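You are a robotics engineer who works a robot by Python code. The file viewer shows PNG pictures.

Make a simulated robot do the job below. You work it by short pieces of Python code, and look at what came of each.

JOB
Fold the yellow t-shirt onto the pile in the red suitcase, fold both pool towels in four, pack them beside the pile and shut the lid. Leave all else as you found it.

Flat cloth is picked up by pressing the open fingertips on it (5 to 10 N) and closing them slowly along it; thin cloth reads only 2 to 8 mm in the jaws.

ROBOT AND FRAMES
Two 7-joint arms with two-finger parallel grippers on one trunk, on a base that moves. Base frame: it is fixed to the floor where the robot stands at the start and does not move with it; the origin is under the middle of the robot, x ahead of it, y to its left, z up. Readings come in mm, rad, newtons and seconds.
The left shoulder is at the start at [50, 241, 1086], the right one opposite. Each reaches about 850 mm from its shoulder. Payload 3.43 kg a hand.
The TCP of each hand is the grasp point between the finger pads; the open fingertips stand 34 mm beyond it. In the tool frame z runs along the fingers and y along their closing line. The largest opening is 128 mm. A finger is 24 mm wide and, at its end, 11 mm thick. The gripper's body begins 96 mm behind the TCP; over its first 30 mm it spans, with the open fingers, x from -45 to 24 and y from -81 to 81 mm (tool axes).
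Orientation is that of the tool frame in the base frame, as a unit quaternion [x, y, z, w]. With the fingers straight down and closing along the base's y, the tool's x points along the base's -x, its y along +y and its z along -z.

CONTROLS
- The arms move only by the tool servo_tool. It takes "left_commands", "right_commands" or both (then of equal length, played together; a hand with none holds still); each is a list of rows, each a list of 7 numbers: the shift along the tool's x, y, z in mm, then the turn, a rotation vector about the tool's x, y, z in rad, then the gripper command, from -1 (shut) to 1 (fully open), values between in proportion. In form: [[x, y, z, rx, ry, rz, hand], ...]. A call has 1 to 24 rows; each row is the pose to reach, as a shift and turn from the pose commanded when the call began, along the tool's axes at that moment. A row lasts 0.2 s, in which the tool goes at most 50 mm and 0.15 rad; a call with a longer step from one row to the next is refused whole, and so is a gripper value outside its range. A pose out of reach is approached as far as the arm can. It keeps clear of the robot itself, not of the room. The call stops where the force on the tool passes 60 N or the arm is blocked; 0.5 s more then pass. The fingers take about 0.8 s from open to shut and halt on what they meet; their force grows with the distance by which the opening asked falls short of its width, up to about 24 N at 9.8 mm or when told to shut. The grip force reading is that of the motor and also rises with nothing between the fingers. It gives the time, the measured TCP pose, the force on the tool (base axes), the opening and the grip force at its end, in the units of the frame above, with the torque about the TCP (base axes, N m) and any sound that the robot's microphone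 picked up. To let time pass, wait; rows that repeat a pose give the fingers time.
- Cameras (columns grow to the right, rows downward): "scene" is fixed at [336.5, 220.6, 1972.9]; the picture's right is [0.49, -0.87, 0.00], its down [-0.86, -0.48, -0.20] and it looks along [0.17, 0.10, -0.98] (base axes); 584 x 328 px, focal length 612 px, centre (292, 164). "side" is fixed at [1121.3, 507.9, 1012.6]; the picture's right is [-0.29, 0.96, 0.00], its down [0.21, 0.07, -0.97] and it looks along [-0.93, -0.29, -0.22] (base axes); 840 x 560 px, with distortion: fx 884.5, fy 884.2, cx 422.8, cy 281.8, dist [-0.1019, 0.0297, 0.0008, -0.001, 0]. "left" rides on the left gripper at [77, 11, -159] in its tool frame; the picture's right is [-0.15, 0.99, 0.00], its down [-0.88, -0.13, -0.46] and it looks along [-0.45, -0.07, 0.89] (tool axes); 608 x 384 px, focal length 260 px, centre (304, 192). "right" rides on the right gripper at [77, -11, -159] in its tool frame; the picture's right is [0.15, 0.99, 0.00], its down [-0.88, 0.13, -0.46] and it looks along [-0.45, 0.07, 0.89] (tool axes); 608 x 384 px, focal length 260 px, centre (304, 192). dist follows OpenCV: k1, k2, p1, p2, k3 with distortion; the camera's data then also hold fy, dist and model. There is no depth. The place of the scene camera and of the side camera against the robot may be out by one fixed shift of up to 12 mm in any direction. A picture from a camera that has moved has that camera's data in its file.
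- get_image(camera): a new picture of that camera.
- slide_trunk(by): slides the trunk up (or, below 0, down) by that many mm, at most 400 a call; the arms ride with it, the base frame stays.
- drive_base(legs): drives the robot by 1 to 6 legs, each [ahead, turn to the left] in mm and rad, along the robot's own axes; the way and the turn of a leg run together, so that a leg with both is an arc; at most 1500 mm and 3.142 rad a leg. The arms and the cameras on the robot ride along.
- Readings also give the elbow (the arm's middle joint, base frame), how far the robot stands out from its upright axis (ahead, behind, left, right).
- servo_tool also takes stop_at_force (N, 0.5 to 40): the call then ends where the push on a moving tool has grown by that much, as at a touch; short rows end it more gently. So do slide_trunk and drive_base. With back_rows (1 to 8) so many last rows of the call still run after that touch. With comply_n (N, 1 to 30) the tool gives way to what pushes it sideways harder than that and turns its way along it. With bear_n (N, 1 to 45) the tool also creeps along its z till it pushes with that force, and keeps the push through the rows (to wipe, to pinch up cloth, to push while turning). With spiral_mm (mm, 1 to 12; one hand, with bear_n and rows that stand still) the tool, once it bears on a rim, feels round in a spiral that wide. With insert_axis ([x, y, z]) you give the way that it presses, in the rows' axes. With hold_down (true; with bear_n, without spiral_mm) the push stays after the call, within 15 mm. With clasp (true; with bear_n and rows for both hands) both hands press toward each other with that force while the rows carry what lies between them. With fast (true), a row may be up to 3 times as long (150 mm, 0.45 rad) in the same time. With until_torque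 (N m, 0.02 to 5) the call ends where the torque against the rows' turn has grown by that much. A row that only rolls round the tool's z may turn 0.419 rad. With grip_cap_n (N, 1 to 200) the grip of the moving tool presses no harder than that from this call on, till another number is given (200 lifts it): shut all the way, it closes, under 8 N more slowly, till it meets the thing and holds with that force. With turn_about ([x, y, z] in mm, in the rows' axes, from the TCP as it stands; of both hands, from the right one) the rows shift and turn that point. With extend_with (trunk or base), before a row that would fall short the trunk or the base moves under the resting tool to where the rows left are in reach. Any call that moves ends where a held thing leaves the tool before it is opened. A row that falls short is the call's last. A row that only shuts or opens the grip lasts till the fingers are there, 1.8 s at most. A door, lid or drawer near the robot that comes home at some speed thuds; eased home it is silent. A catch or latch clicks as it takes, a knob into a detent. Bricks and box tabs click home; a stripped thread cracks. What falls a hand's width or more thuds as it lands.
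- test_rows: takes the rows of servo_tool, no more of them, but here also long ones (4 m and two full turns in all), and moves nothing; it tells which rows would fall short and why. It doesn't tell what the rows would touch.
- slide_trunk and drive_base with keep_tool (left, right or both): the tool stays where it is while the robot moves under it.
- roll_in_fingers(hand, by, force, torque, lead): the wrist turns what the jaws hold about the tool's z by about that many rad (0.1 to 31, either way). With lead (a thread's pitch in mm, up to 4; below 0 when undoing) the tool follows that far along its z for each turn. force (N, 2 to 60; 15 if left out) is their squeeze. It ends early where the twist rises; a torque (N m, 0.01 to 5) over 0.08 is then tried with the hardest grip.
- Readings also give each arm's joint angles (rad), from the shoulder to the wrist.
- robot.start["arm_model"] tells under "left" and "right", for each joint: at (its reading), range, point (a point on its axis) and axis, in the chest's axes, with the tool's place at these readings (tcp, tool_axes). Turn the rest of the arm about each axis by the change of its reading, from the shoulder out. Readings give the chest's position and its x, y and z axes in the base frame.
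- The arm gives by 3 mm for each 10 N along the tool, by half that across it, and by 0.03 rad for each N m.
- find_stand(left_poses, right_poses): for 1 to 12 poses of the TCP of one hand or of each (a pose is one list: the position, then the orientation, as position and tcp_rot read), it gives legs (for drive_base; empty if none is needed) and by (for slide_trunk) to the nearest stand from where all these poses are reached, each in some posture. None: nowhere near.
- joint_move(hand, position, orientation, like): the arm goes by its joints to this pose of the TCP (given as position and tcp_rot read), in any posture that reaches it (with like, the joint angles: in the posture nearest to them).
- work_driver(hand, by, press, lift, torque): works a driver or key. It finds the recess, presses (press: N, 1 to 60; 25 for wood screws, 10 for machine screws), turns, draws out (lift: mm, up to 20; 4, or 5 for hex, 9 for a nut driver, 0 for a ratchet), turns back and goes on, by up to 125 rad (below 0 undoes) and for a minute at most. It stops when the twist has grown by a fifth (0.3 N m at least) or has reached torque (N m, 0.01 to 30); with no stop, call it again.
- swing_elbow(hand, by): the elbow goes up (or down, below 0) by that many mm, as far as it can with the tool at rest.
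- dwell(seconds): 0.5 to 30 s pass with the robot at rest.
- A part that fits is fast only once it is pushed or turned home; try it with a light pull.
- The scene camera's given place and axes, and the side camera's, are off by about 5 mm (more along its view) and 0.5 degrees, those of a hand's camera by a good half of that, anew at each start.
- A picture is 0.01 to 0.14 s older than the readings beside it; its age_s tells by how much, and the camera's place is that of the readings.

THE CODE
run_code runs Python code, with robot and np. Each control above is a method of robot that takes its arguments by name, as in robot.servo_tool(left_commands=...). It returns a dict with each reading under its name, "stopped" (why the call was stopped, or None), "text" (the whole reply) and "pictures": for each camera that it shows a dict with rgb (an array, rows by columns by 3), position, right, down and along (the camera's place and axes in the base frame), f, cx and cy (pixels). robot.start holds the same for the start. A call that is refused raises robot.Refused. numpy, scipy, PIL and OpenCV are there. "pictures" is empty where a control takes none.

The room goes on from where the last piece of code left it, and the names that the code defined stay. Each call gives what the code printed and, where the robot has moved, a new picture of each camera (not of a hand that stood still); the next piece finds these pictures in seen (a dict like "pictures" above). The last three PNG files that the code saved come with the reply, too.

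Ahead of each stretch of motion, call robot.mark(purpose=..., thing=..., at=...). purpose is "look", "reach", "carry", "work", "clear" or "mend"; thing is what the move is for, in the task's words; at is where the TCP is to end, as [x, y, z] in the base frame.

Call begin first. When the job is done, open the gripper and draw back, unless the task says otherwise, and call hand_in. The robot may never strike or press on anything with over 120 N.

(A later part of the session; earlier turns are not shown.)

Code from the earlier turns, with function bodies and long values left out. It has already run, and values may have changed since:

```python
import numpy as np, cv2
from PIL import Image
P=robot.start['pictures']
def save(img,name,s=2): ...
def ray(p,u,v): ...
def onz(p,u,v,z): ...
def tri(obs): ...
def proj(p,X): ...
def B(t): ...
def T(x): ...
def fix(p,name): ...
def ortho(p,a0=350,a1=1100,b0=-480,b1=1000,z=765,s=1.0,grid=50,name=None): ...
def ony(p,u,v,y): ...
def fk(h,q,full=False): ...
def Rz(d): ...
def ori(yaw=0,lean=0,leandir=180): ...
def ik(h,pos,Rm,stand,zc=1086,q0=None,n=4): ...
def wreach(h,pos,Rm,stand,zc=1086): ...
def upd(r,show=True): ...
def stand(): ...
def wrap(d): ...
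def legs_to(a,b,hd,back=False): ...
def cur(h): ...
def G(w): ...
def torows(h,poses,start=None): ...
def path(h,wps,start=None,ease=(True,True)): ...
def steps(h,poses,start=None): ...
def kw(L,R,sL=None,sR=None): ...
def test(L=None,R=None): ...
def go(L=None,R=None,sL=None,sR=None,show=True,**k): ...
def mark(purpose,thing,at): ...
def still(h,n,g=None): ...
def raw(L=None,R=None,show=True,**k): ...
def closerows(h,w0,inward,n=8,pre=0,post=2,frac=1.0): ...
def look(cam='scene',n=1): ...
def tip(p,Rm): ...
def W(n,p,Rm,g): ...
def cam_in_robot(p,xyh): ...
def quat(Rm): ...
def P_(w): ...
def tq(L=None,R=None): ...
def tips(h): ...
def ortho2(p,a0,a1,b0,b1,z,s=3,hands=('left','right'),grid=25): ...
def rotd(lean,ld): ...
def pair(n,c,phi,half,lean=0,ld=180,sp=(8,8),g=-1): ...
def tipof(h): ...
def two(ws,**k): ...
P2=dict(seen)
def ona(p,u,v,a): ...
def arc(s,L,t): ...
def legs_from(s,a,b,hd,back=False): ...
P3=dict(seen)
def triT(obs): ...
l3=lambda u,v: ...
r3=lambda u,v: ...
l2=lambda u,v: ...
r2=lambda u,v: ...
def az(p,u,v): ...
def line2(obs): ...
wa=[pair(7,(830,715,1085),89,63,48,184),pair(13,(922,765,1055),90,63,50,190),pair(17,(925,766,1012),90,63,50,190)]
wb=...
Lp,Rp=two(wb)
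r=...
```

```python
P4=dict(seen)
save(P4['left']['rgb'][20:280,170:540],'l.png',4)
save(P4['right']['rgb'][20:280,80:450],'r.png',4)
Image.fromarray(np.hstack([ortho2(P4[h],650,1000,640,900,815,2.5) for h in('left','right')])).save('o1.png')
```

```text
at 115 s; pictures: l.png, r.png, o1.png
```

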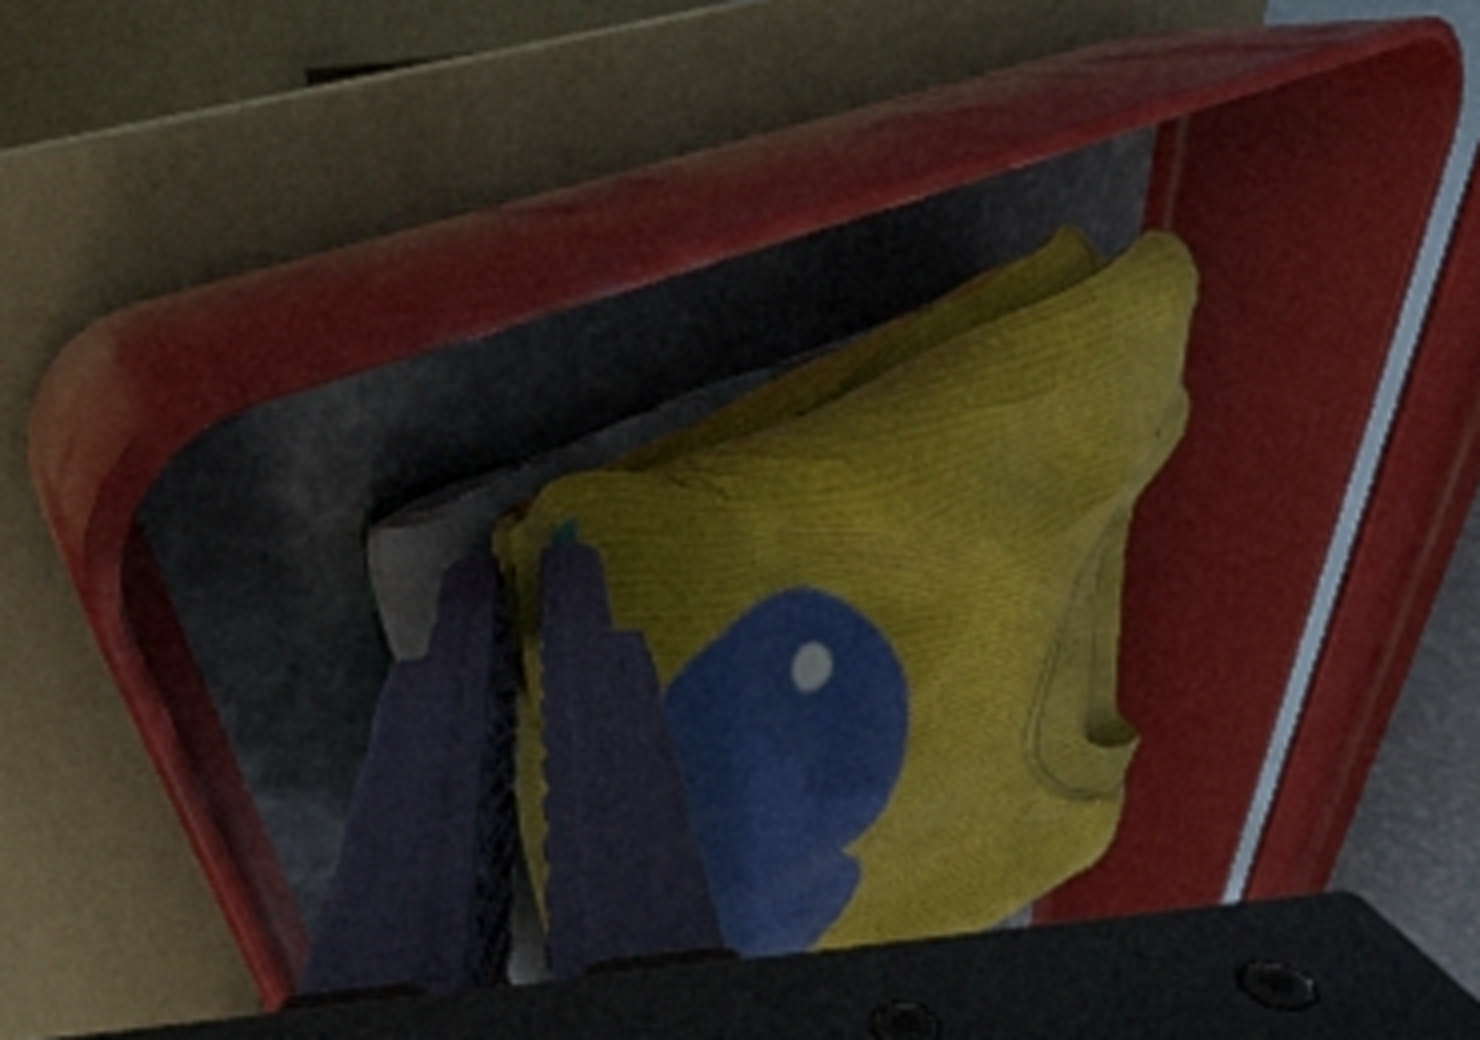

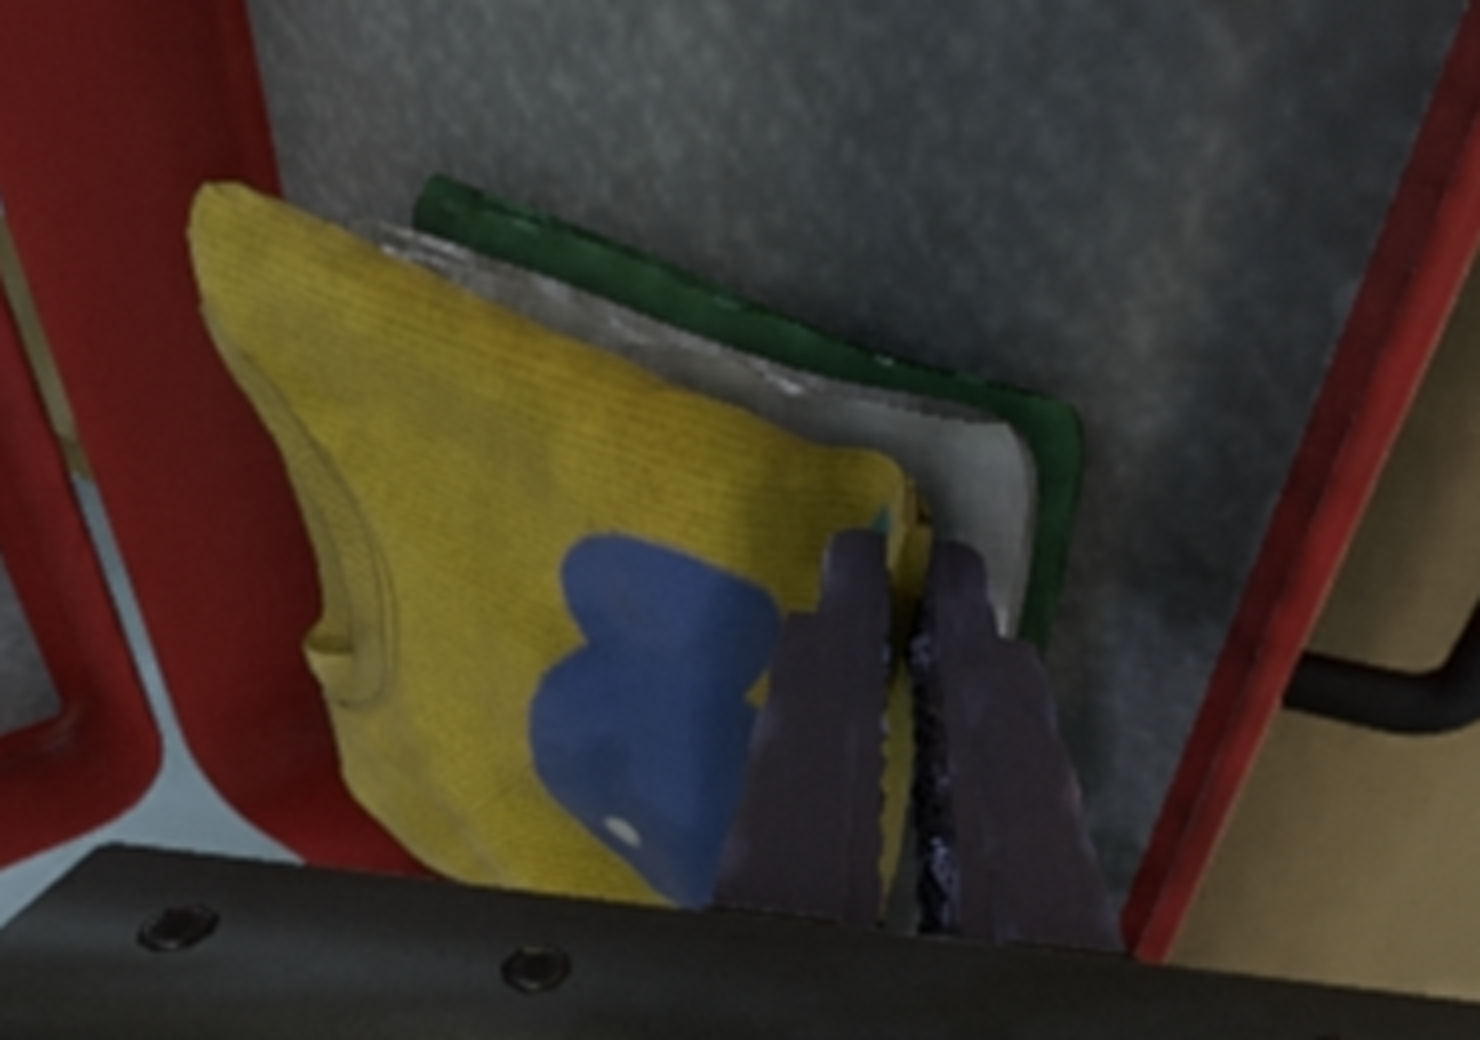

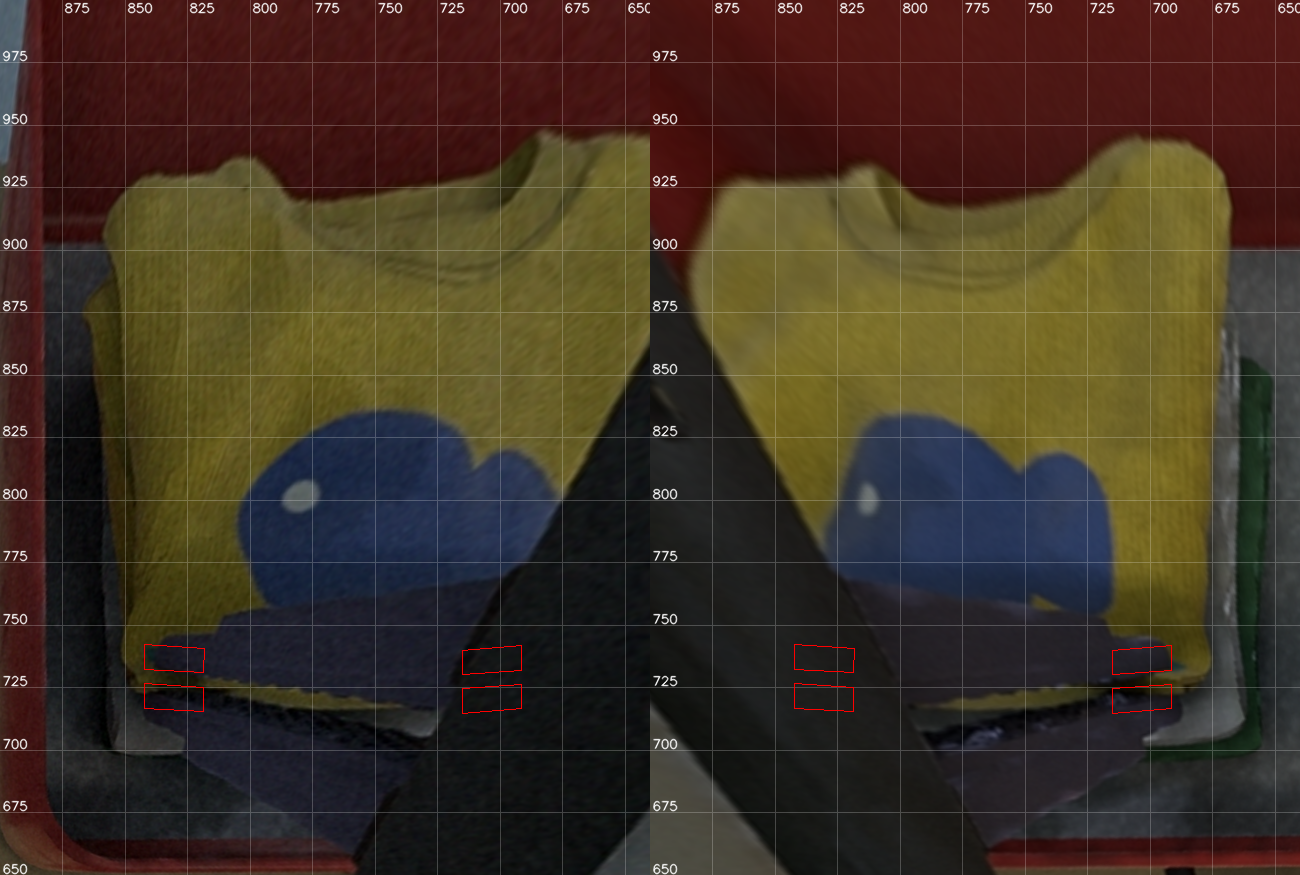

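```python
wc=[pair(3,(724,766,818),90,63,25,182,g=G(22)),pair(7,(708,766,828),90,63,16,182,g=G(26)),pair(11,(700,766,880),90,64,15,182,g=G(32)),pair(16,(700,745,960),90,85,18,182,g=G(44))]
Lp,Rp=two(wc);r=test(Lp,Rp)
if 'every row is in reach' in r['text']:
    mark('clear','yellow t-shirt',Lp[-1][0])
    r=go(Lp,Rp)
    Image.fromarray(np.hstack([ortho2(look(h),650,1000,640,900,825,2.5) for h in('left','right')])).save('o1.png')
```

```text
left 16 max step (np.float64(22.5), 0.057)
right 16 max step (np.float64(22.5), 0.057)
every row is in reach
t=122.8 stopped=None
 left: T[688.7 834.1 992.5] w=44.6 gf=0.1 F=[ 1.3 -2.  -0.8] q=[ 1.98  0.99 -1.67  1.9   1.68 -1.44 -0.65]
 right: T[689.7 654.8 991.8] w=44.7 gf=0.0 F=[ 0.9  1.2 -0.1] q=[ 1.73  0.12 -1.36  1.48  1.44 -1.59 -0.27]
 | left joints allow a turn about the tool's z of: [2.269, -3.665] | right joints allow a turn about the tool's z of: [3.316, -2.618] | stops so far: 1
at 123 s; pictures: scene, right, left, side, o1.png
```

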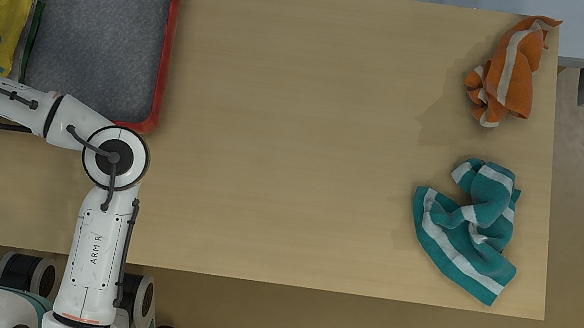

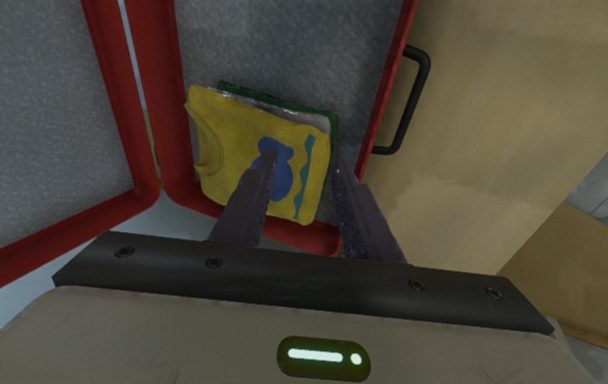

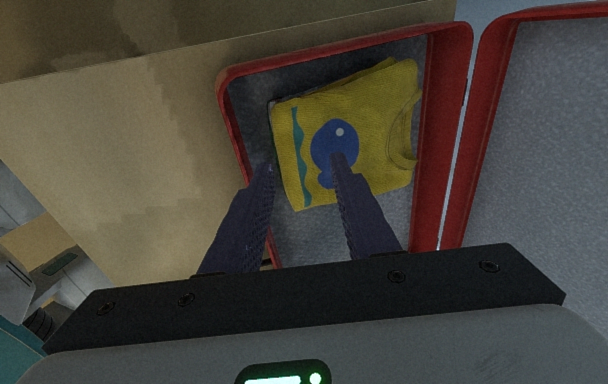

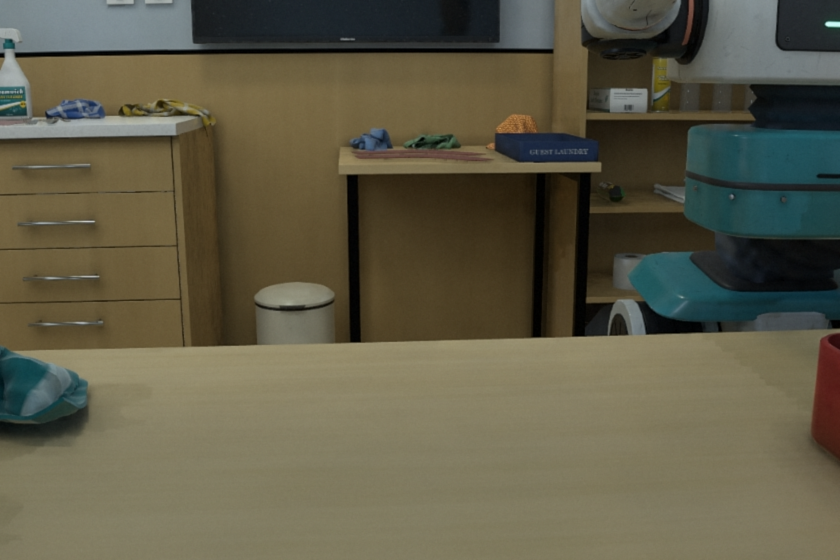

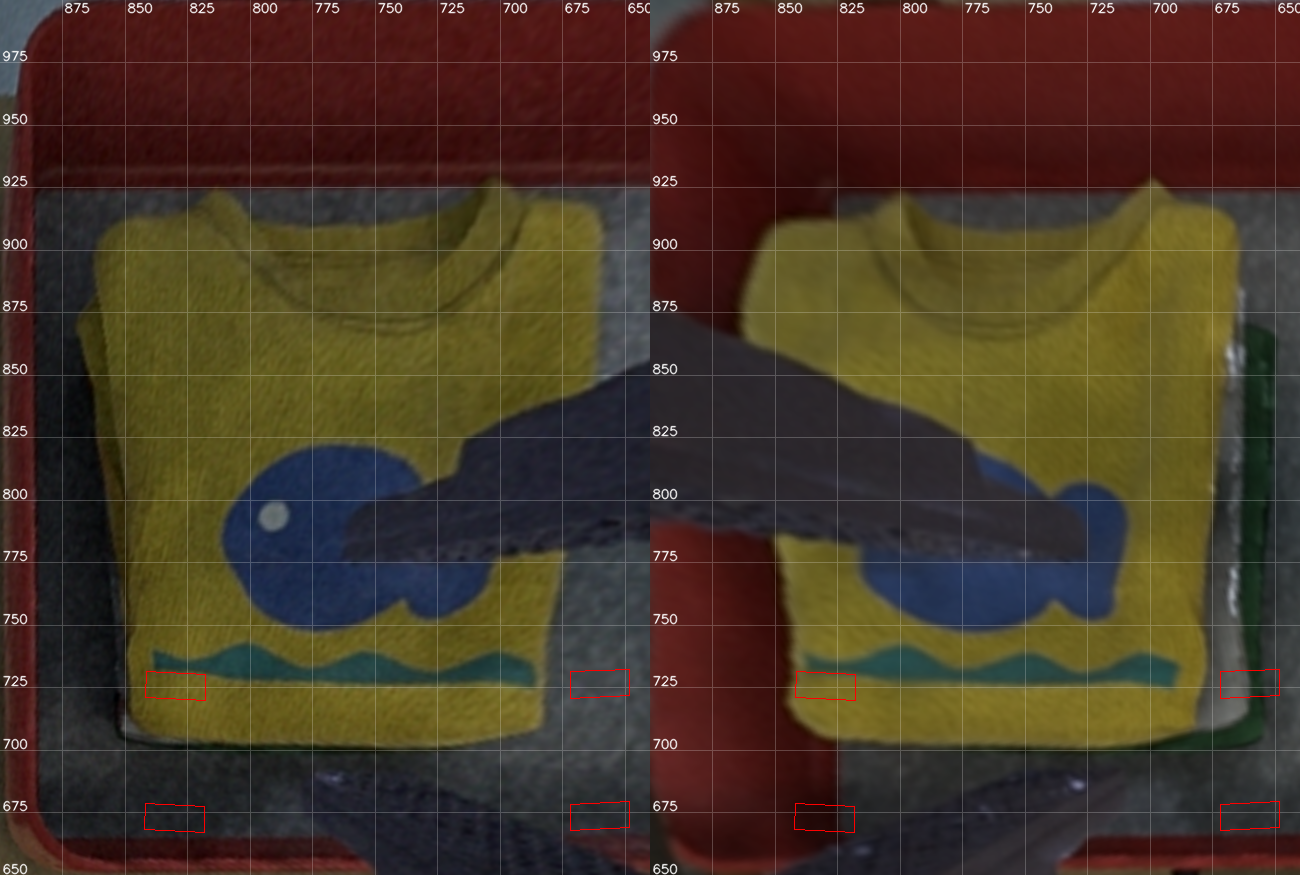

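```python
S5=look('scene',6)
a=ortho(S5,380,730,-400,-110,770,4,25);Image.fromarray(a).save('teal.png')
b=ortho(S5,740,1050,-450,-190,775,4,25);Image.fromarray(b).save('orange.png')
```

```text
at 123 s; pictures: teal.png, orange.png
```

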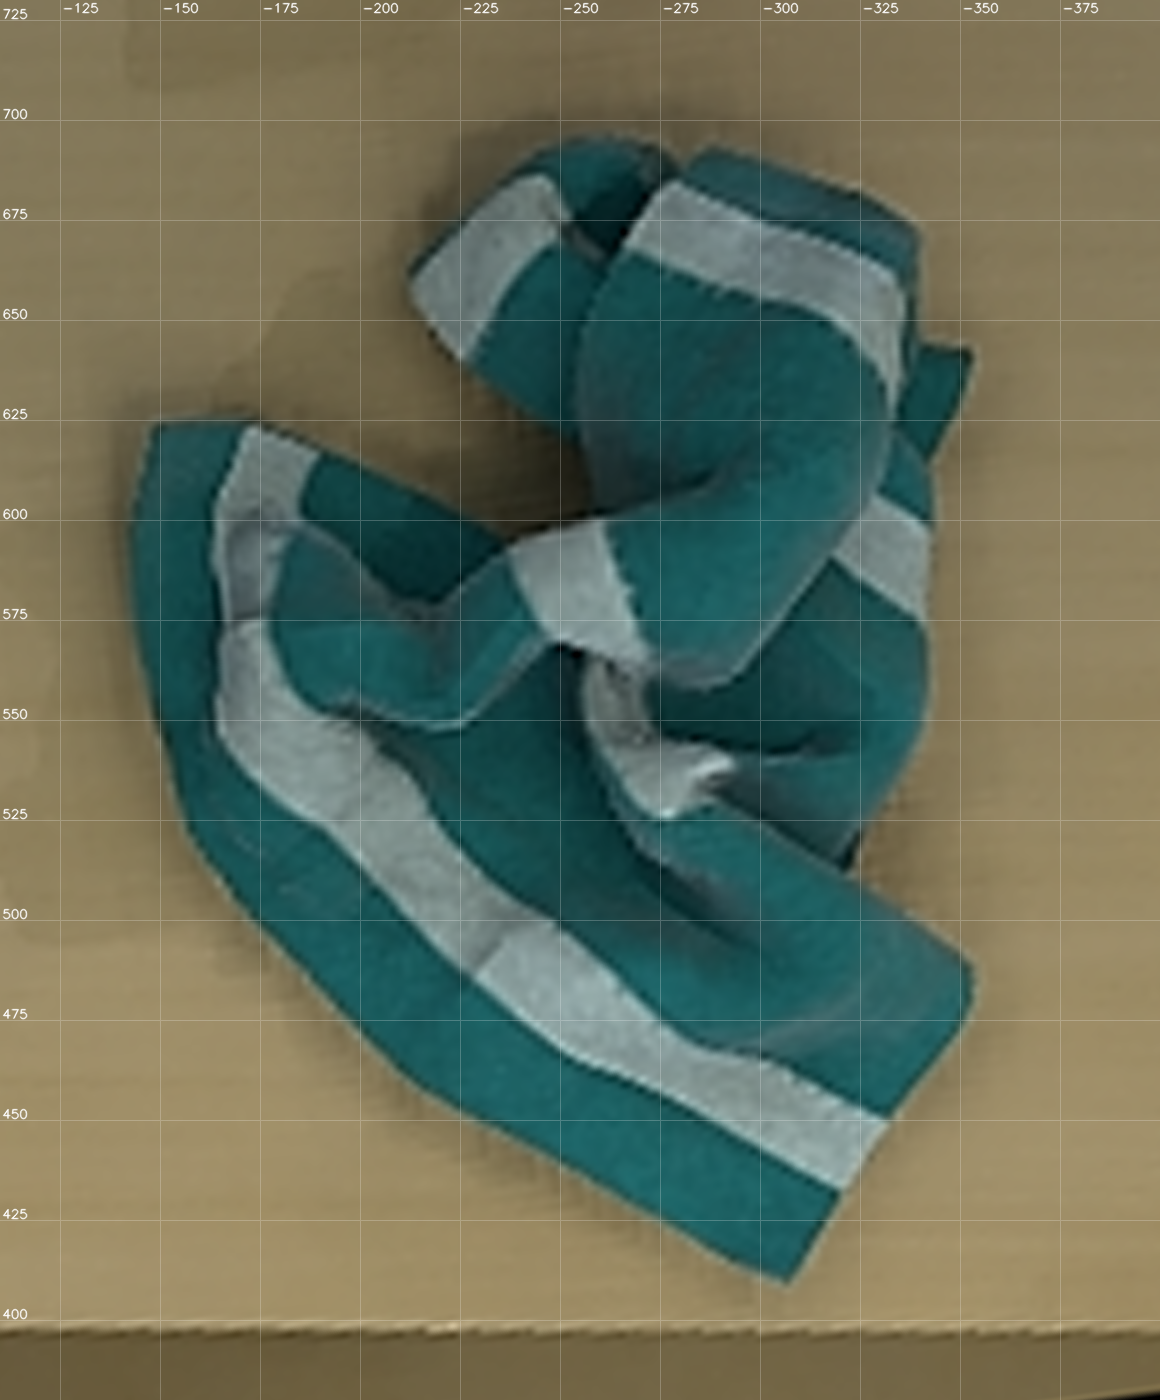

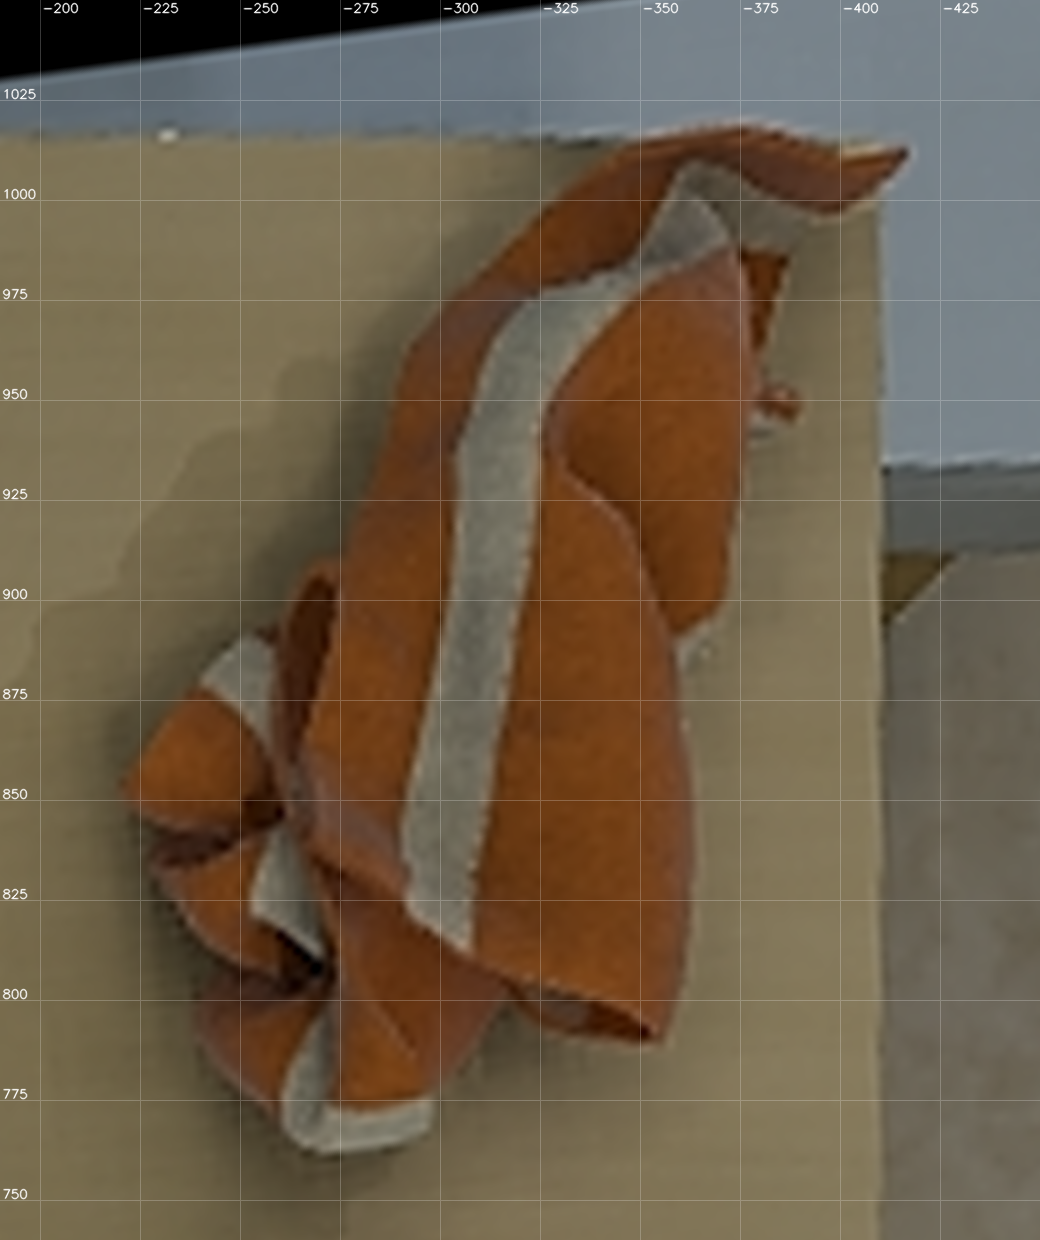

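```python
lg=legs_from(stand(),150,100,-36);print(lg)
mark('reach','teal pool towel',(680,-10,992))
r=upd(robot.drive_base(legs=lg));print(stand())
```

```text
[[0, -1.6162272198268792], [510.8023999106805, 0], [0, 1.0208998075396958]]
t=132.3 stopped=None
 left: T[718.9  36.8 992.4] w=44.6 gf=0.1 F=[ 0.9 -2.3  1.6] q=[ 1.98  0.99 -1.67  1.89  1.68 -1.44 -0.65]
 right: T[ 626.5 -116.7  991.8] w=44.7 gf=0.1 F=[0.9 1.4 0.9] q=[ 1.72  0.12 -1.36  1.48  1.44 -1.59 -0.27]
[177.373228   106.80476576 -33.0591559 ]
at 132 s; pictures: scene, right, left, side
```

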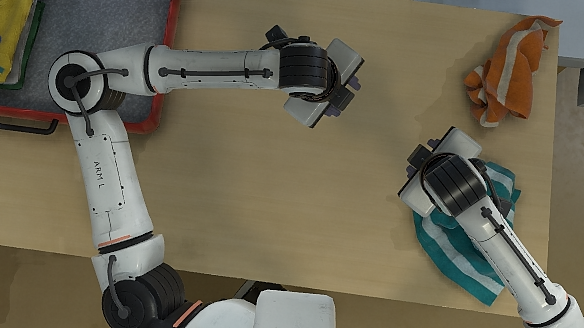

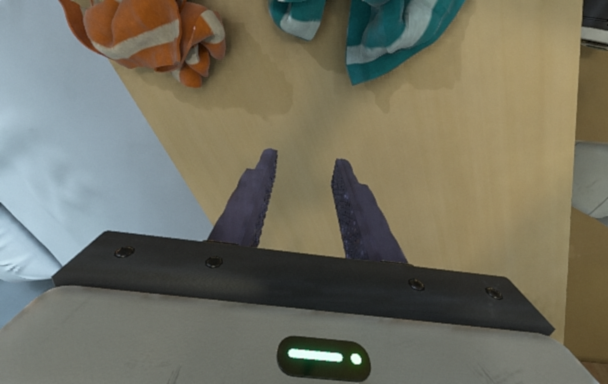

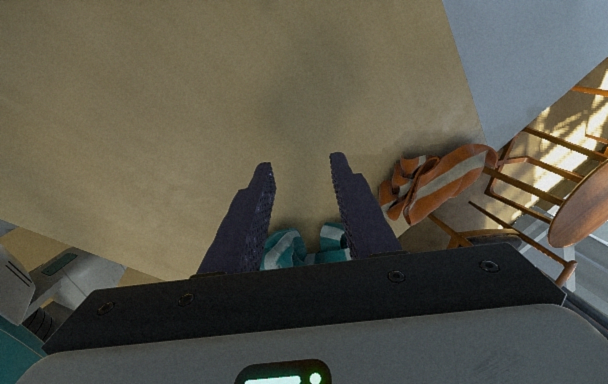

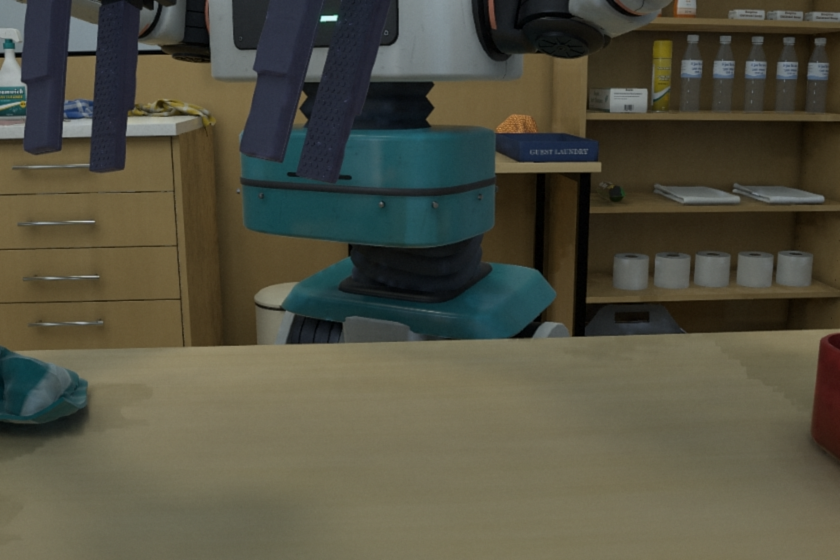

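```python
P5=dict(seen)
oL=ori(-187);oR=ori(62)
Lp=path('left',[W(8,(650,-90,900),ori(-160,6,150),G(44)),W(15,(607,-172,825),oL,G(44))])
Rp=path('right',[W(8,(500,-245,900),ori(60,5,170),G(44)),W(15,(440,-305,815),oR,G(44))])
r=test(Lp,Rp)
if 'every row is in reach' in r['text']:
    mark('reach','teal pool towel',Lp[-1][0])
    r=go(Lp,Rp)
    P6={h:look(h) for h in('left','right')}
    Image.fromarray(np.hstack([ortho2(P6['left'],520,700,-280,-100,768,4),ortho2(P6['right'],360,540,-390,-210,764,4)])).save('o1.png')
```

```text
left 15 max step (np.float64(27.9), 0.131)
right 15 max step (np.float64(32.1), 0.049)
every row is in reach
t=135.8 stopped=None
 left: T[ 606.3 -171.3  859.3] w=44.6 gf=0.1 F=[-0.6 -0.4 -0.6] q=[ 1.68  0.13 -1.72  1.25  1.72 -1.48 -1.58]
 right: T[ 440.3 -304.9  849.5] w=44.7 gf=0.0 F=[0.  1.9 1.9] q=[ 1.45  0.8  -1.43  1.87  1.5  -1.65 -0.6 ]
 | left joints allow a turn about the tool's z of: [1.396, -4.712] | right joints allow a turn about the tool's z of: [3.491, -2.269] | stops so far: 1
at 136 s; pictures: scene, right, left, side, o1.png
```

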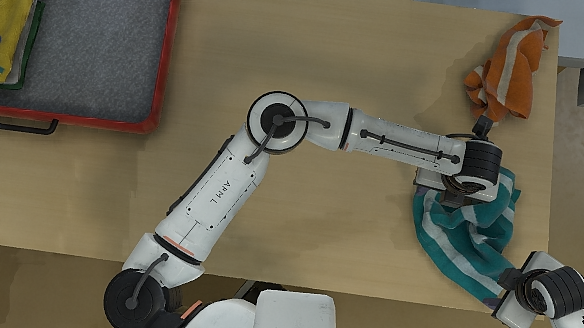

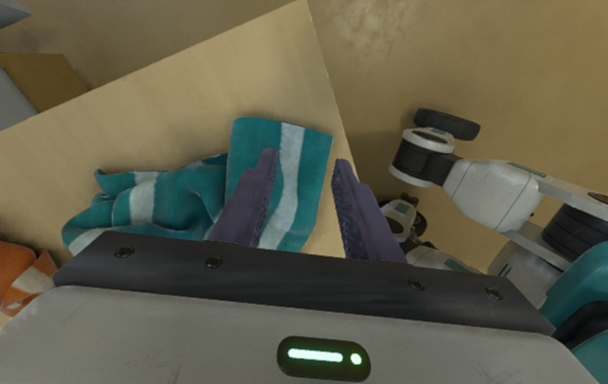

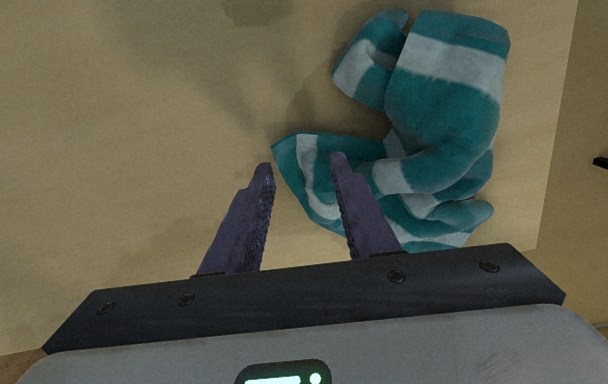

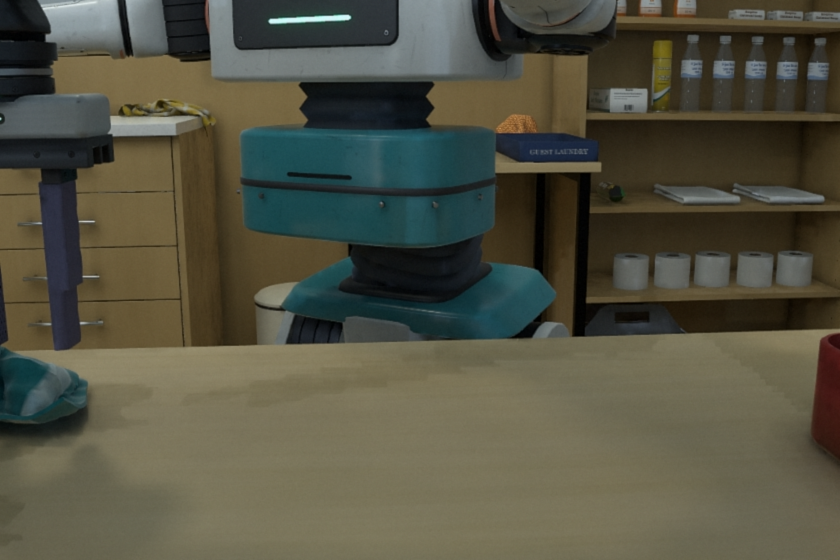

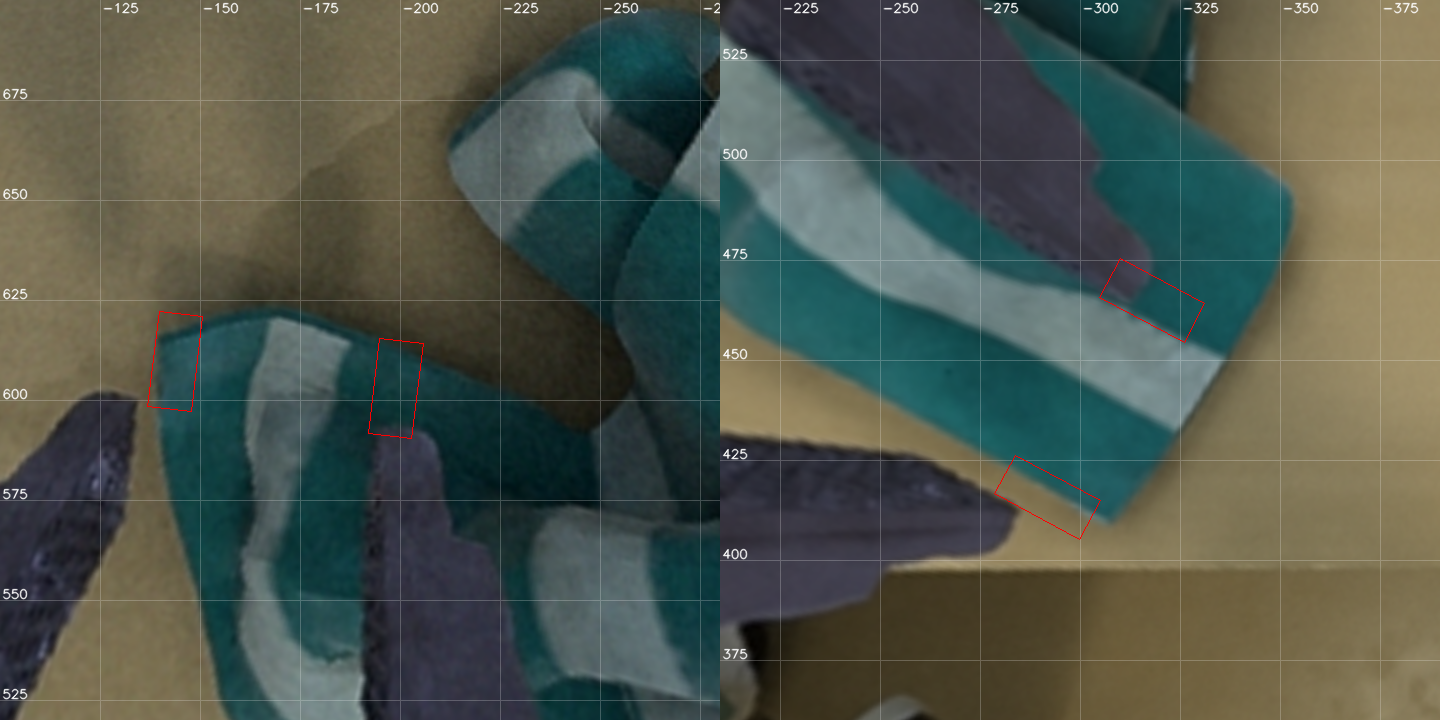

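```python
oL=ori(-183,3,87);oR=ori(62,4,152)
Lp=path('left',[W(6,(603,-152,766),oL,G(44))]);Rp=path('right',[W(6,(428,-299,765),oR,G(40))])
mark('reach','teal pool towel',Lp[-1][0])
r=go(Lp,Rp)
save(np.hstack([look(h)['rgb'][90:260,200:400] for h in('left','right')]),'h.png',4)
```

```text
t=137.5 stopped=None
 left: T[ 603.5 -150.5  799.8] w=44.6 gf=0.0 F=[ 1.2 -1.5  0.6] q=[ 1.6   0.23 -1.78  1.41  1.62 -1.33 -1.44]
 right: T[ 425.8 -297.8  798.4] w=41.7 gf=0.1 F=[1.4 1.  1. ] q=[ 1.36  0.86 -1.5   1.98  1.36 -1.51 -0.54]
 | left joints allow a turn about the tool's z of: [1.396, -4.712] | right joints allow a turn about the tool's z of: [3.665, -2.443] | stops so far: 1
at 138 s; pictures: scene, right, left, side, h.png
```

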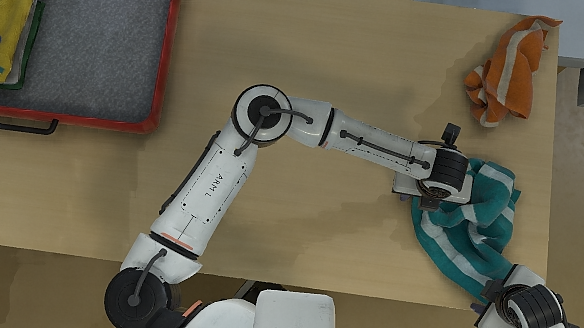

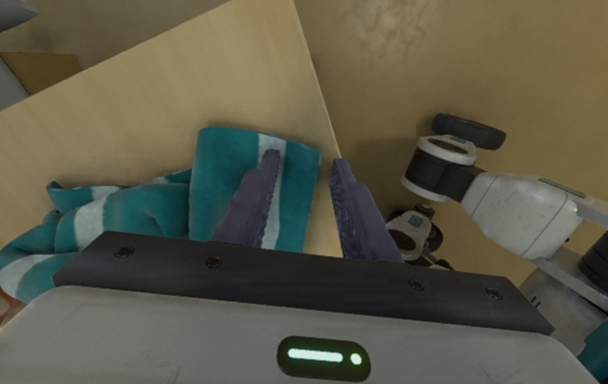

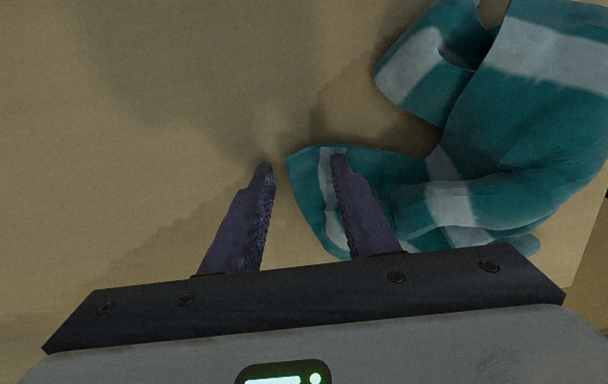

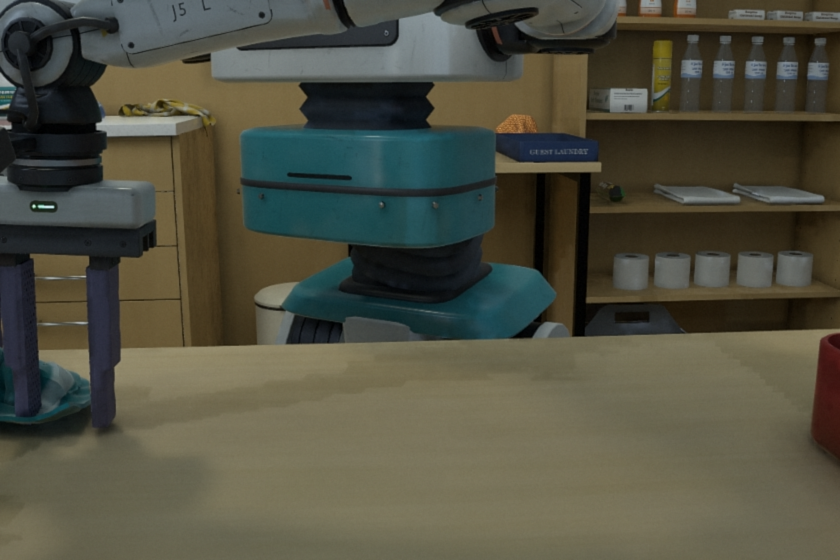

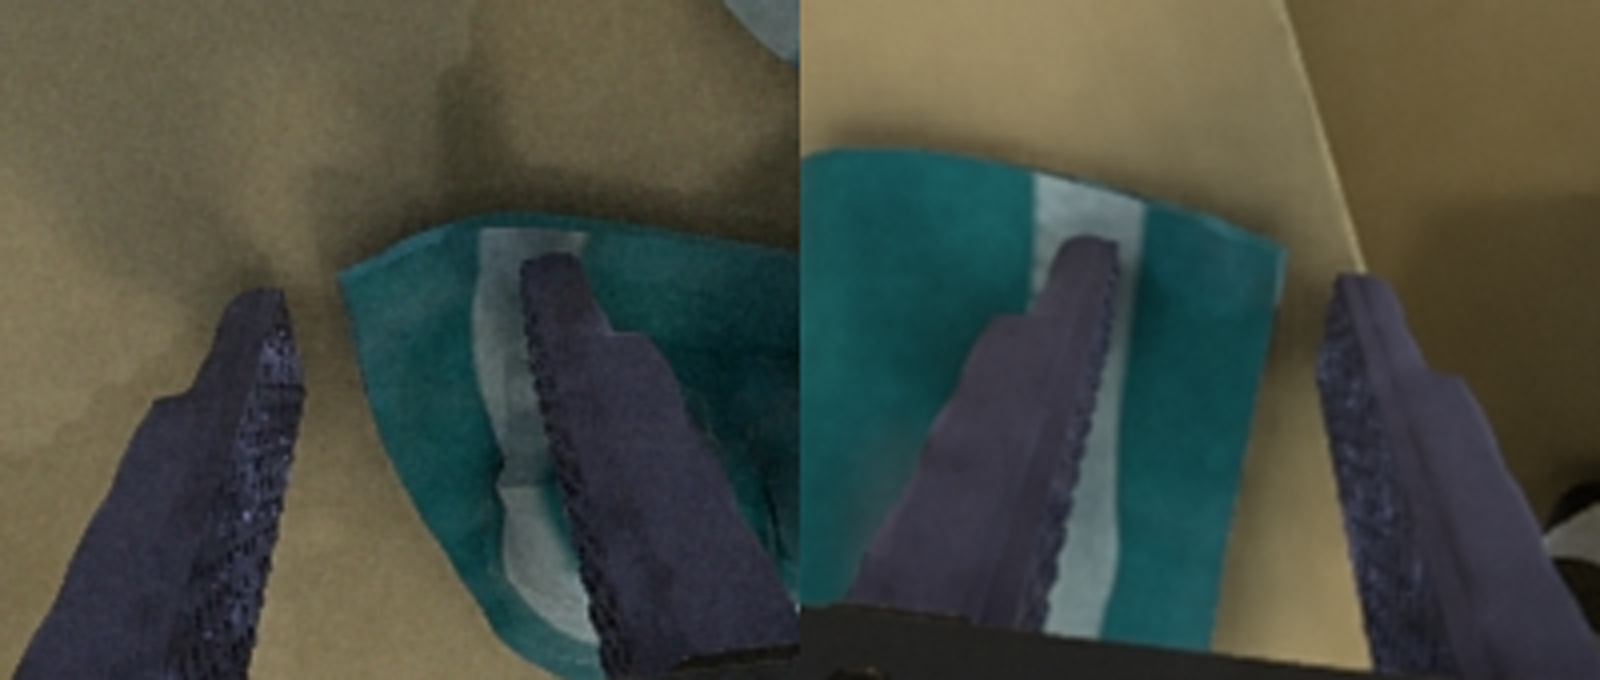

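```python
mark('work','teal pool towel',(603,-170,797))
r=raw(closerows('left',44,(0,-1,0),n=6,pre=3,post=2),closerows('right',40,(0.885,-0.467,0),n=6,pre=3,post=2),bear_n=7)
save(np.hstack([look(h)['rgb'][90:260,200:400] for h in('left','right')]),'h.png',4)
```

```text
t=140.2 stopped=None
 left: T[ 602.8 -169.4  796.2] w=5.4 gf=15.3 F=[0.4 1.7 6.5] q=[ 1.58  0.17 -1.77  1.32  1.62 -1.33 -1.47]
 right: T[ 440.6 -305.2  796.5] w=4.2 gf=24.0 F=[-2.6  1.1  8.6] q=[ 1.36  0.83 -1.49  1.91  1.36 -1.5  -0.58]
 | stops so far: 1
at 140 s; pictures: scene, right, left, side, h.png
```

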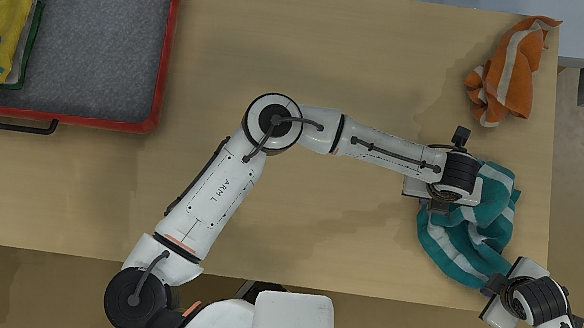

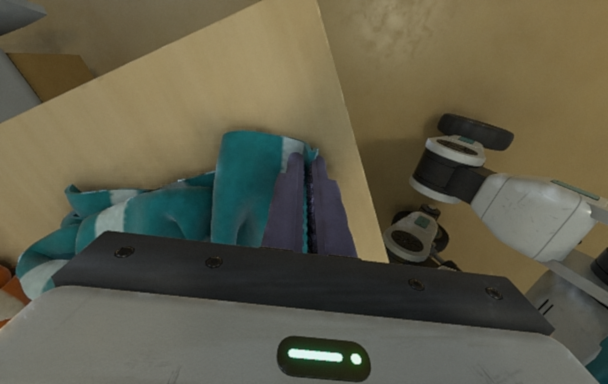

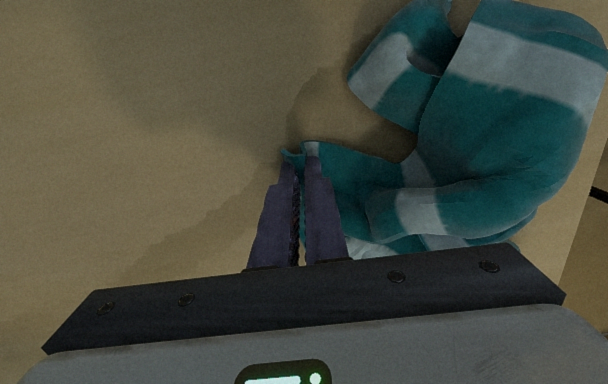

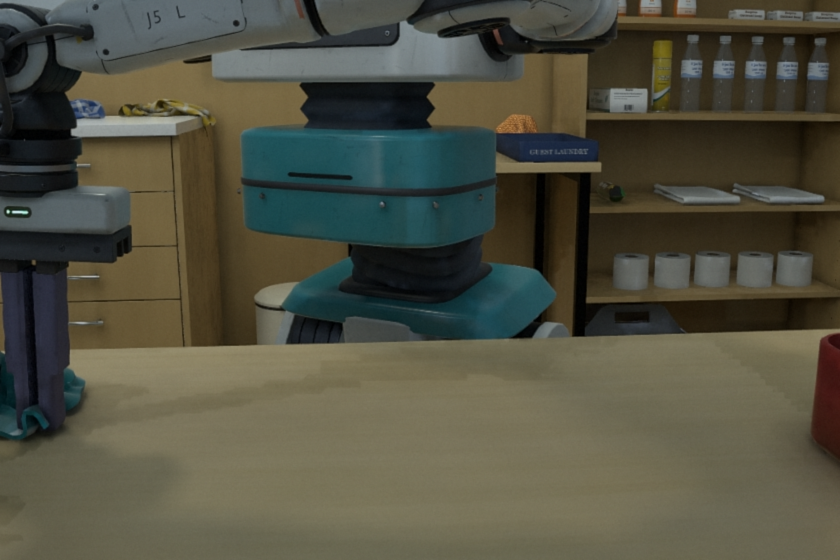

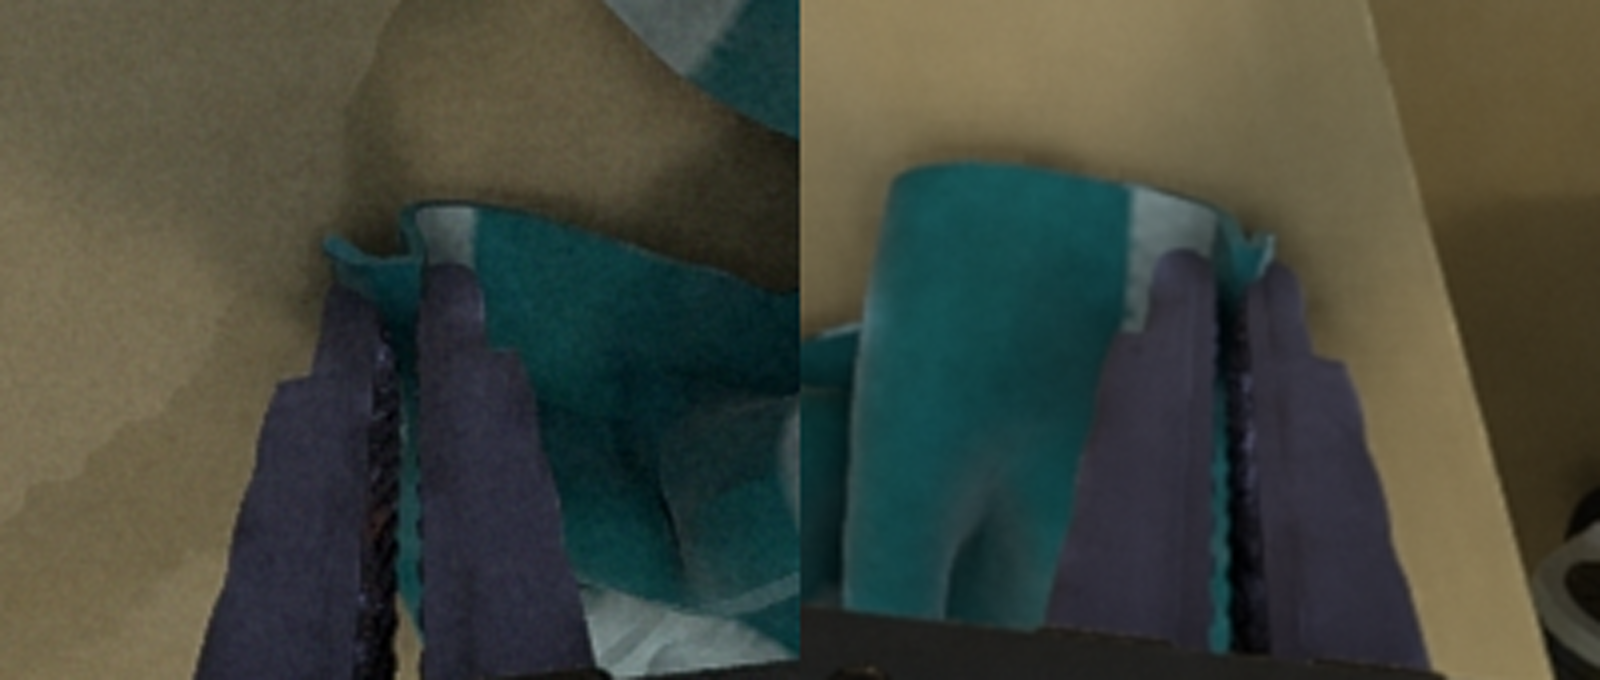

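```python
print(tipof('left'),tipof('right'))
w=[pair(5,(540,-240,850),43,113,5,147,sp=(3,3)),pair(12,(590,-220,1040),52,123,28,147,sp=(4,4)),pair(22,(645,-195,1270),57,125,58,147,sp=(5,5))]
Lp,Rp=two(w);r=test(Lp,Rp)
```

```text
[ 602.92966853 -171.23320751  762.25034492] [ 442.82423475 -306.20638418  762.58847844]
left 22 max step (np.float64(45.2), 0.16)
right 22 max step (np.float64(44.4), 0.096)
every row is in reach
at 140 s; pictures: scene, side
```

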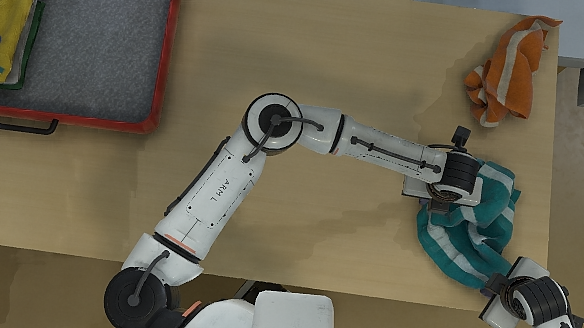

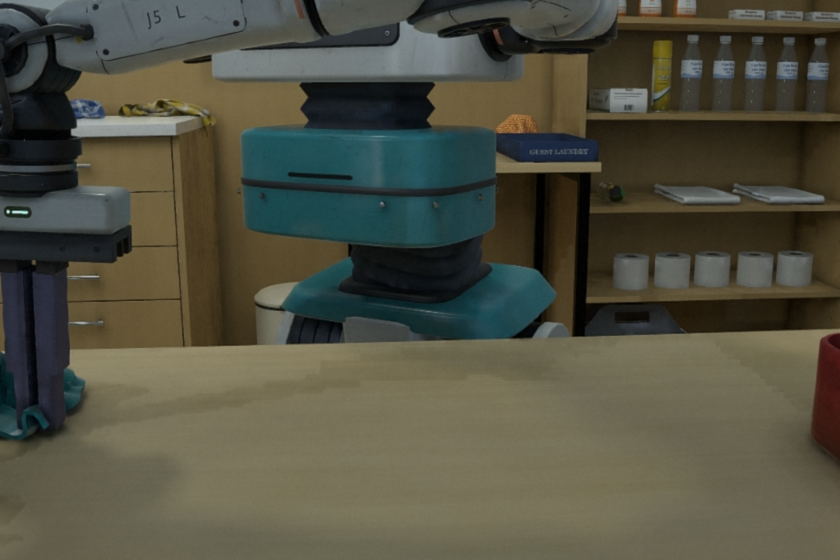

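```python
w=[pair(7,(545,-238,875),43,114,7,147,sp=(3,3)),pair(14,(590,-215,1050),52,123,29,147,sp=(4,4)),pair(24,(645,-190,1270),57,125,58,147,sp=(5,5))]
Lp,Rp=two(w);r=test(Lp,Rp)
if 'every row is in reach' in r['text']:
    mark('work','teal pool towel',Lp[-1][0])
    r=go(Lp,Rp)
```

```text
left 24 max step (np.float64(43.0), 0.138)
right 24 max step (np.float64(41.9), 0.092)
every row is in reach
t=145.5 stopped=None
 left: T[ 693.6  -69.5 1283. ] w=4.0 gf=24.1 F=[-1.2  0.6 -1.5] q=[ 2.35  0.63 -1.47  1.7   1.43 -1.49 -0.52]
 right: T[ 555.3 -281.4 1283.4] w=4.0 gf=24.0 F=[ 3.3  2.3 -0.2] q=[ 2.12  0.53 -1.16  1.68  1.24 -1.69 -0.54]
 | left joints allow a turn about the tool's z of: [2.443, -3.491] | right joints allow a turn about the tool's z of: [3.665, -2.443] | stops so far: 1
at 146 s; pictures: scene, right, left, side
```

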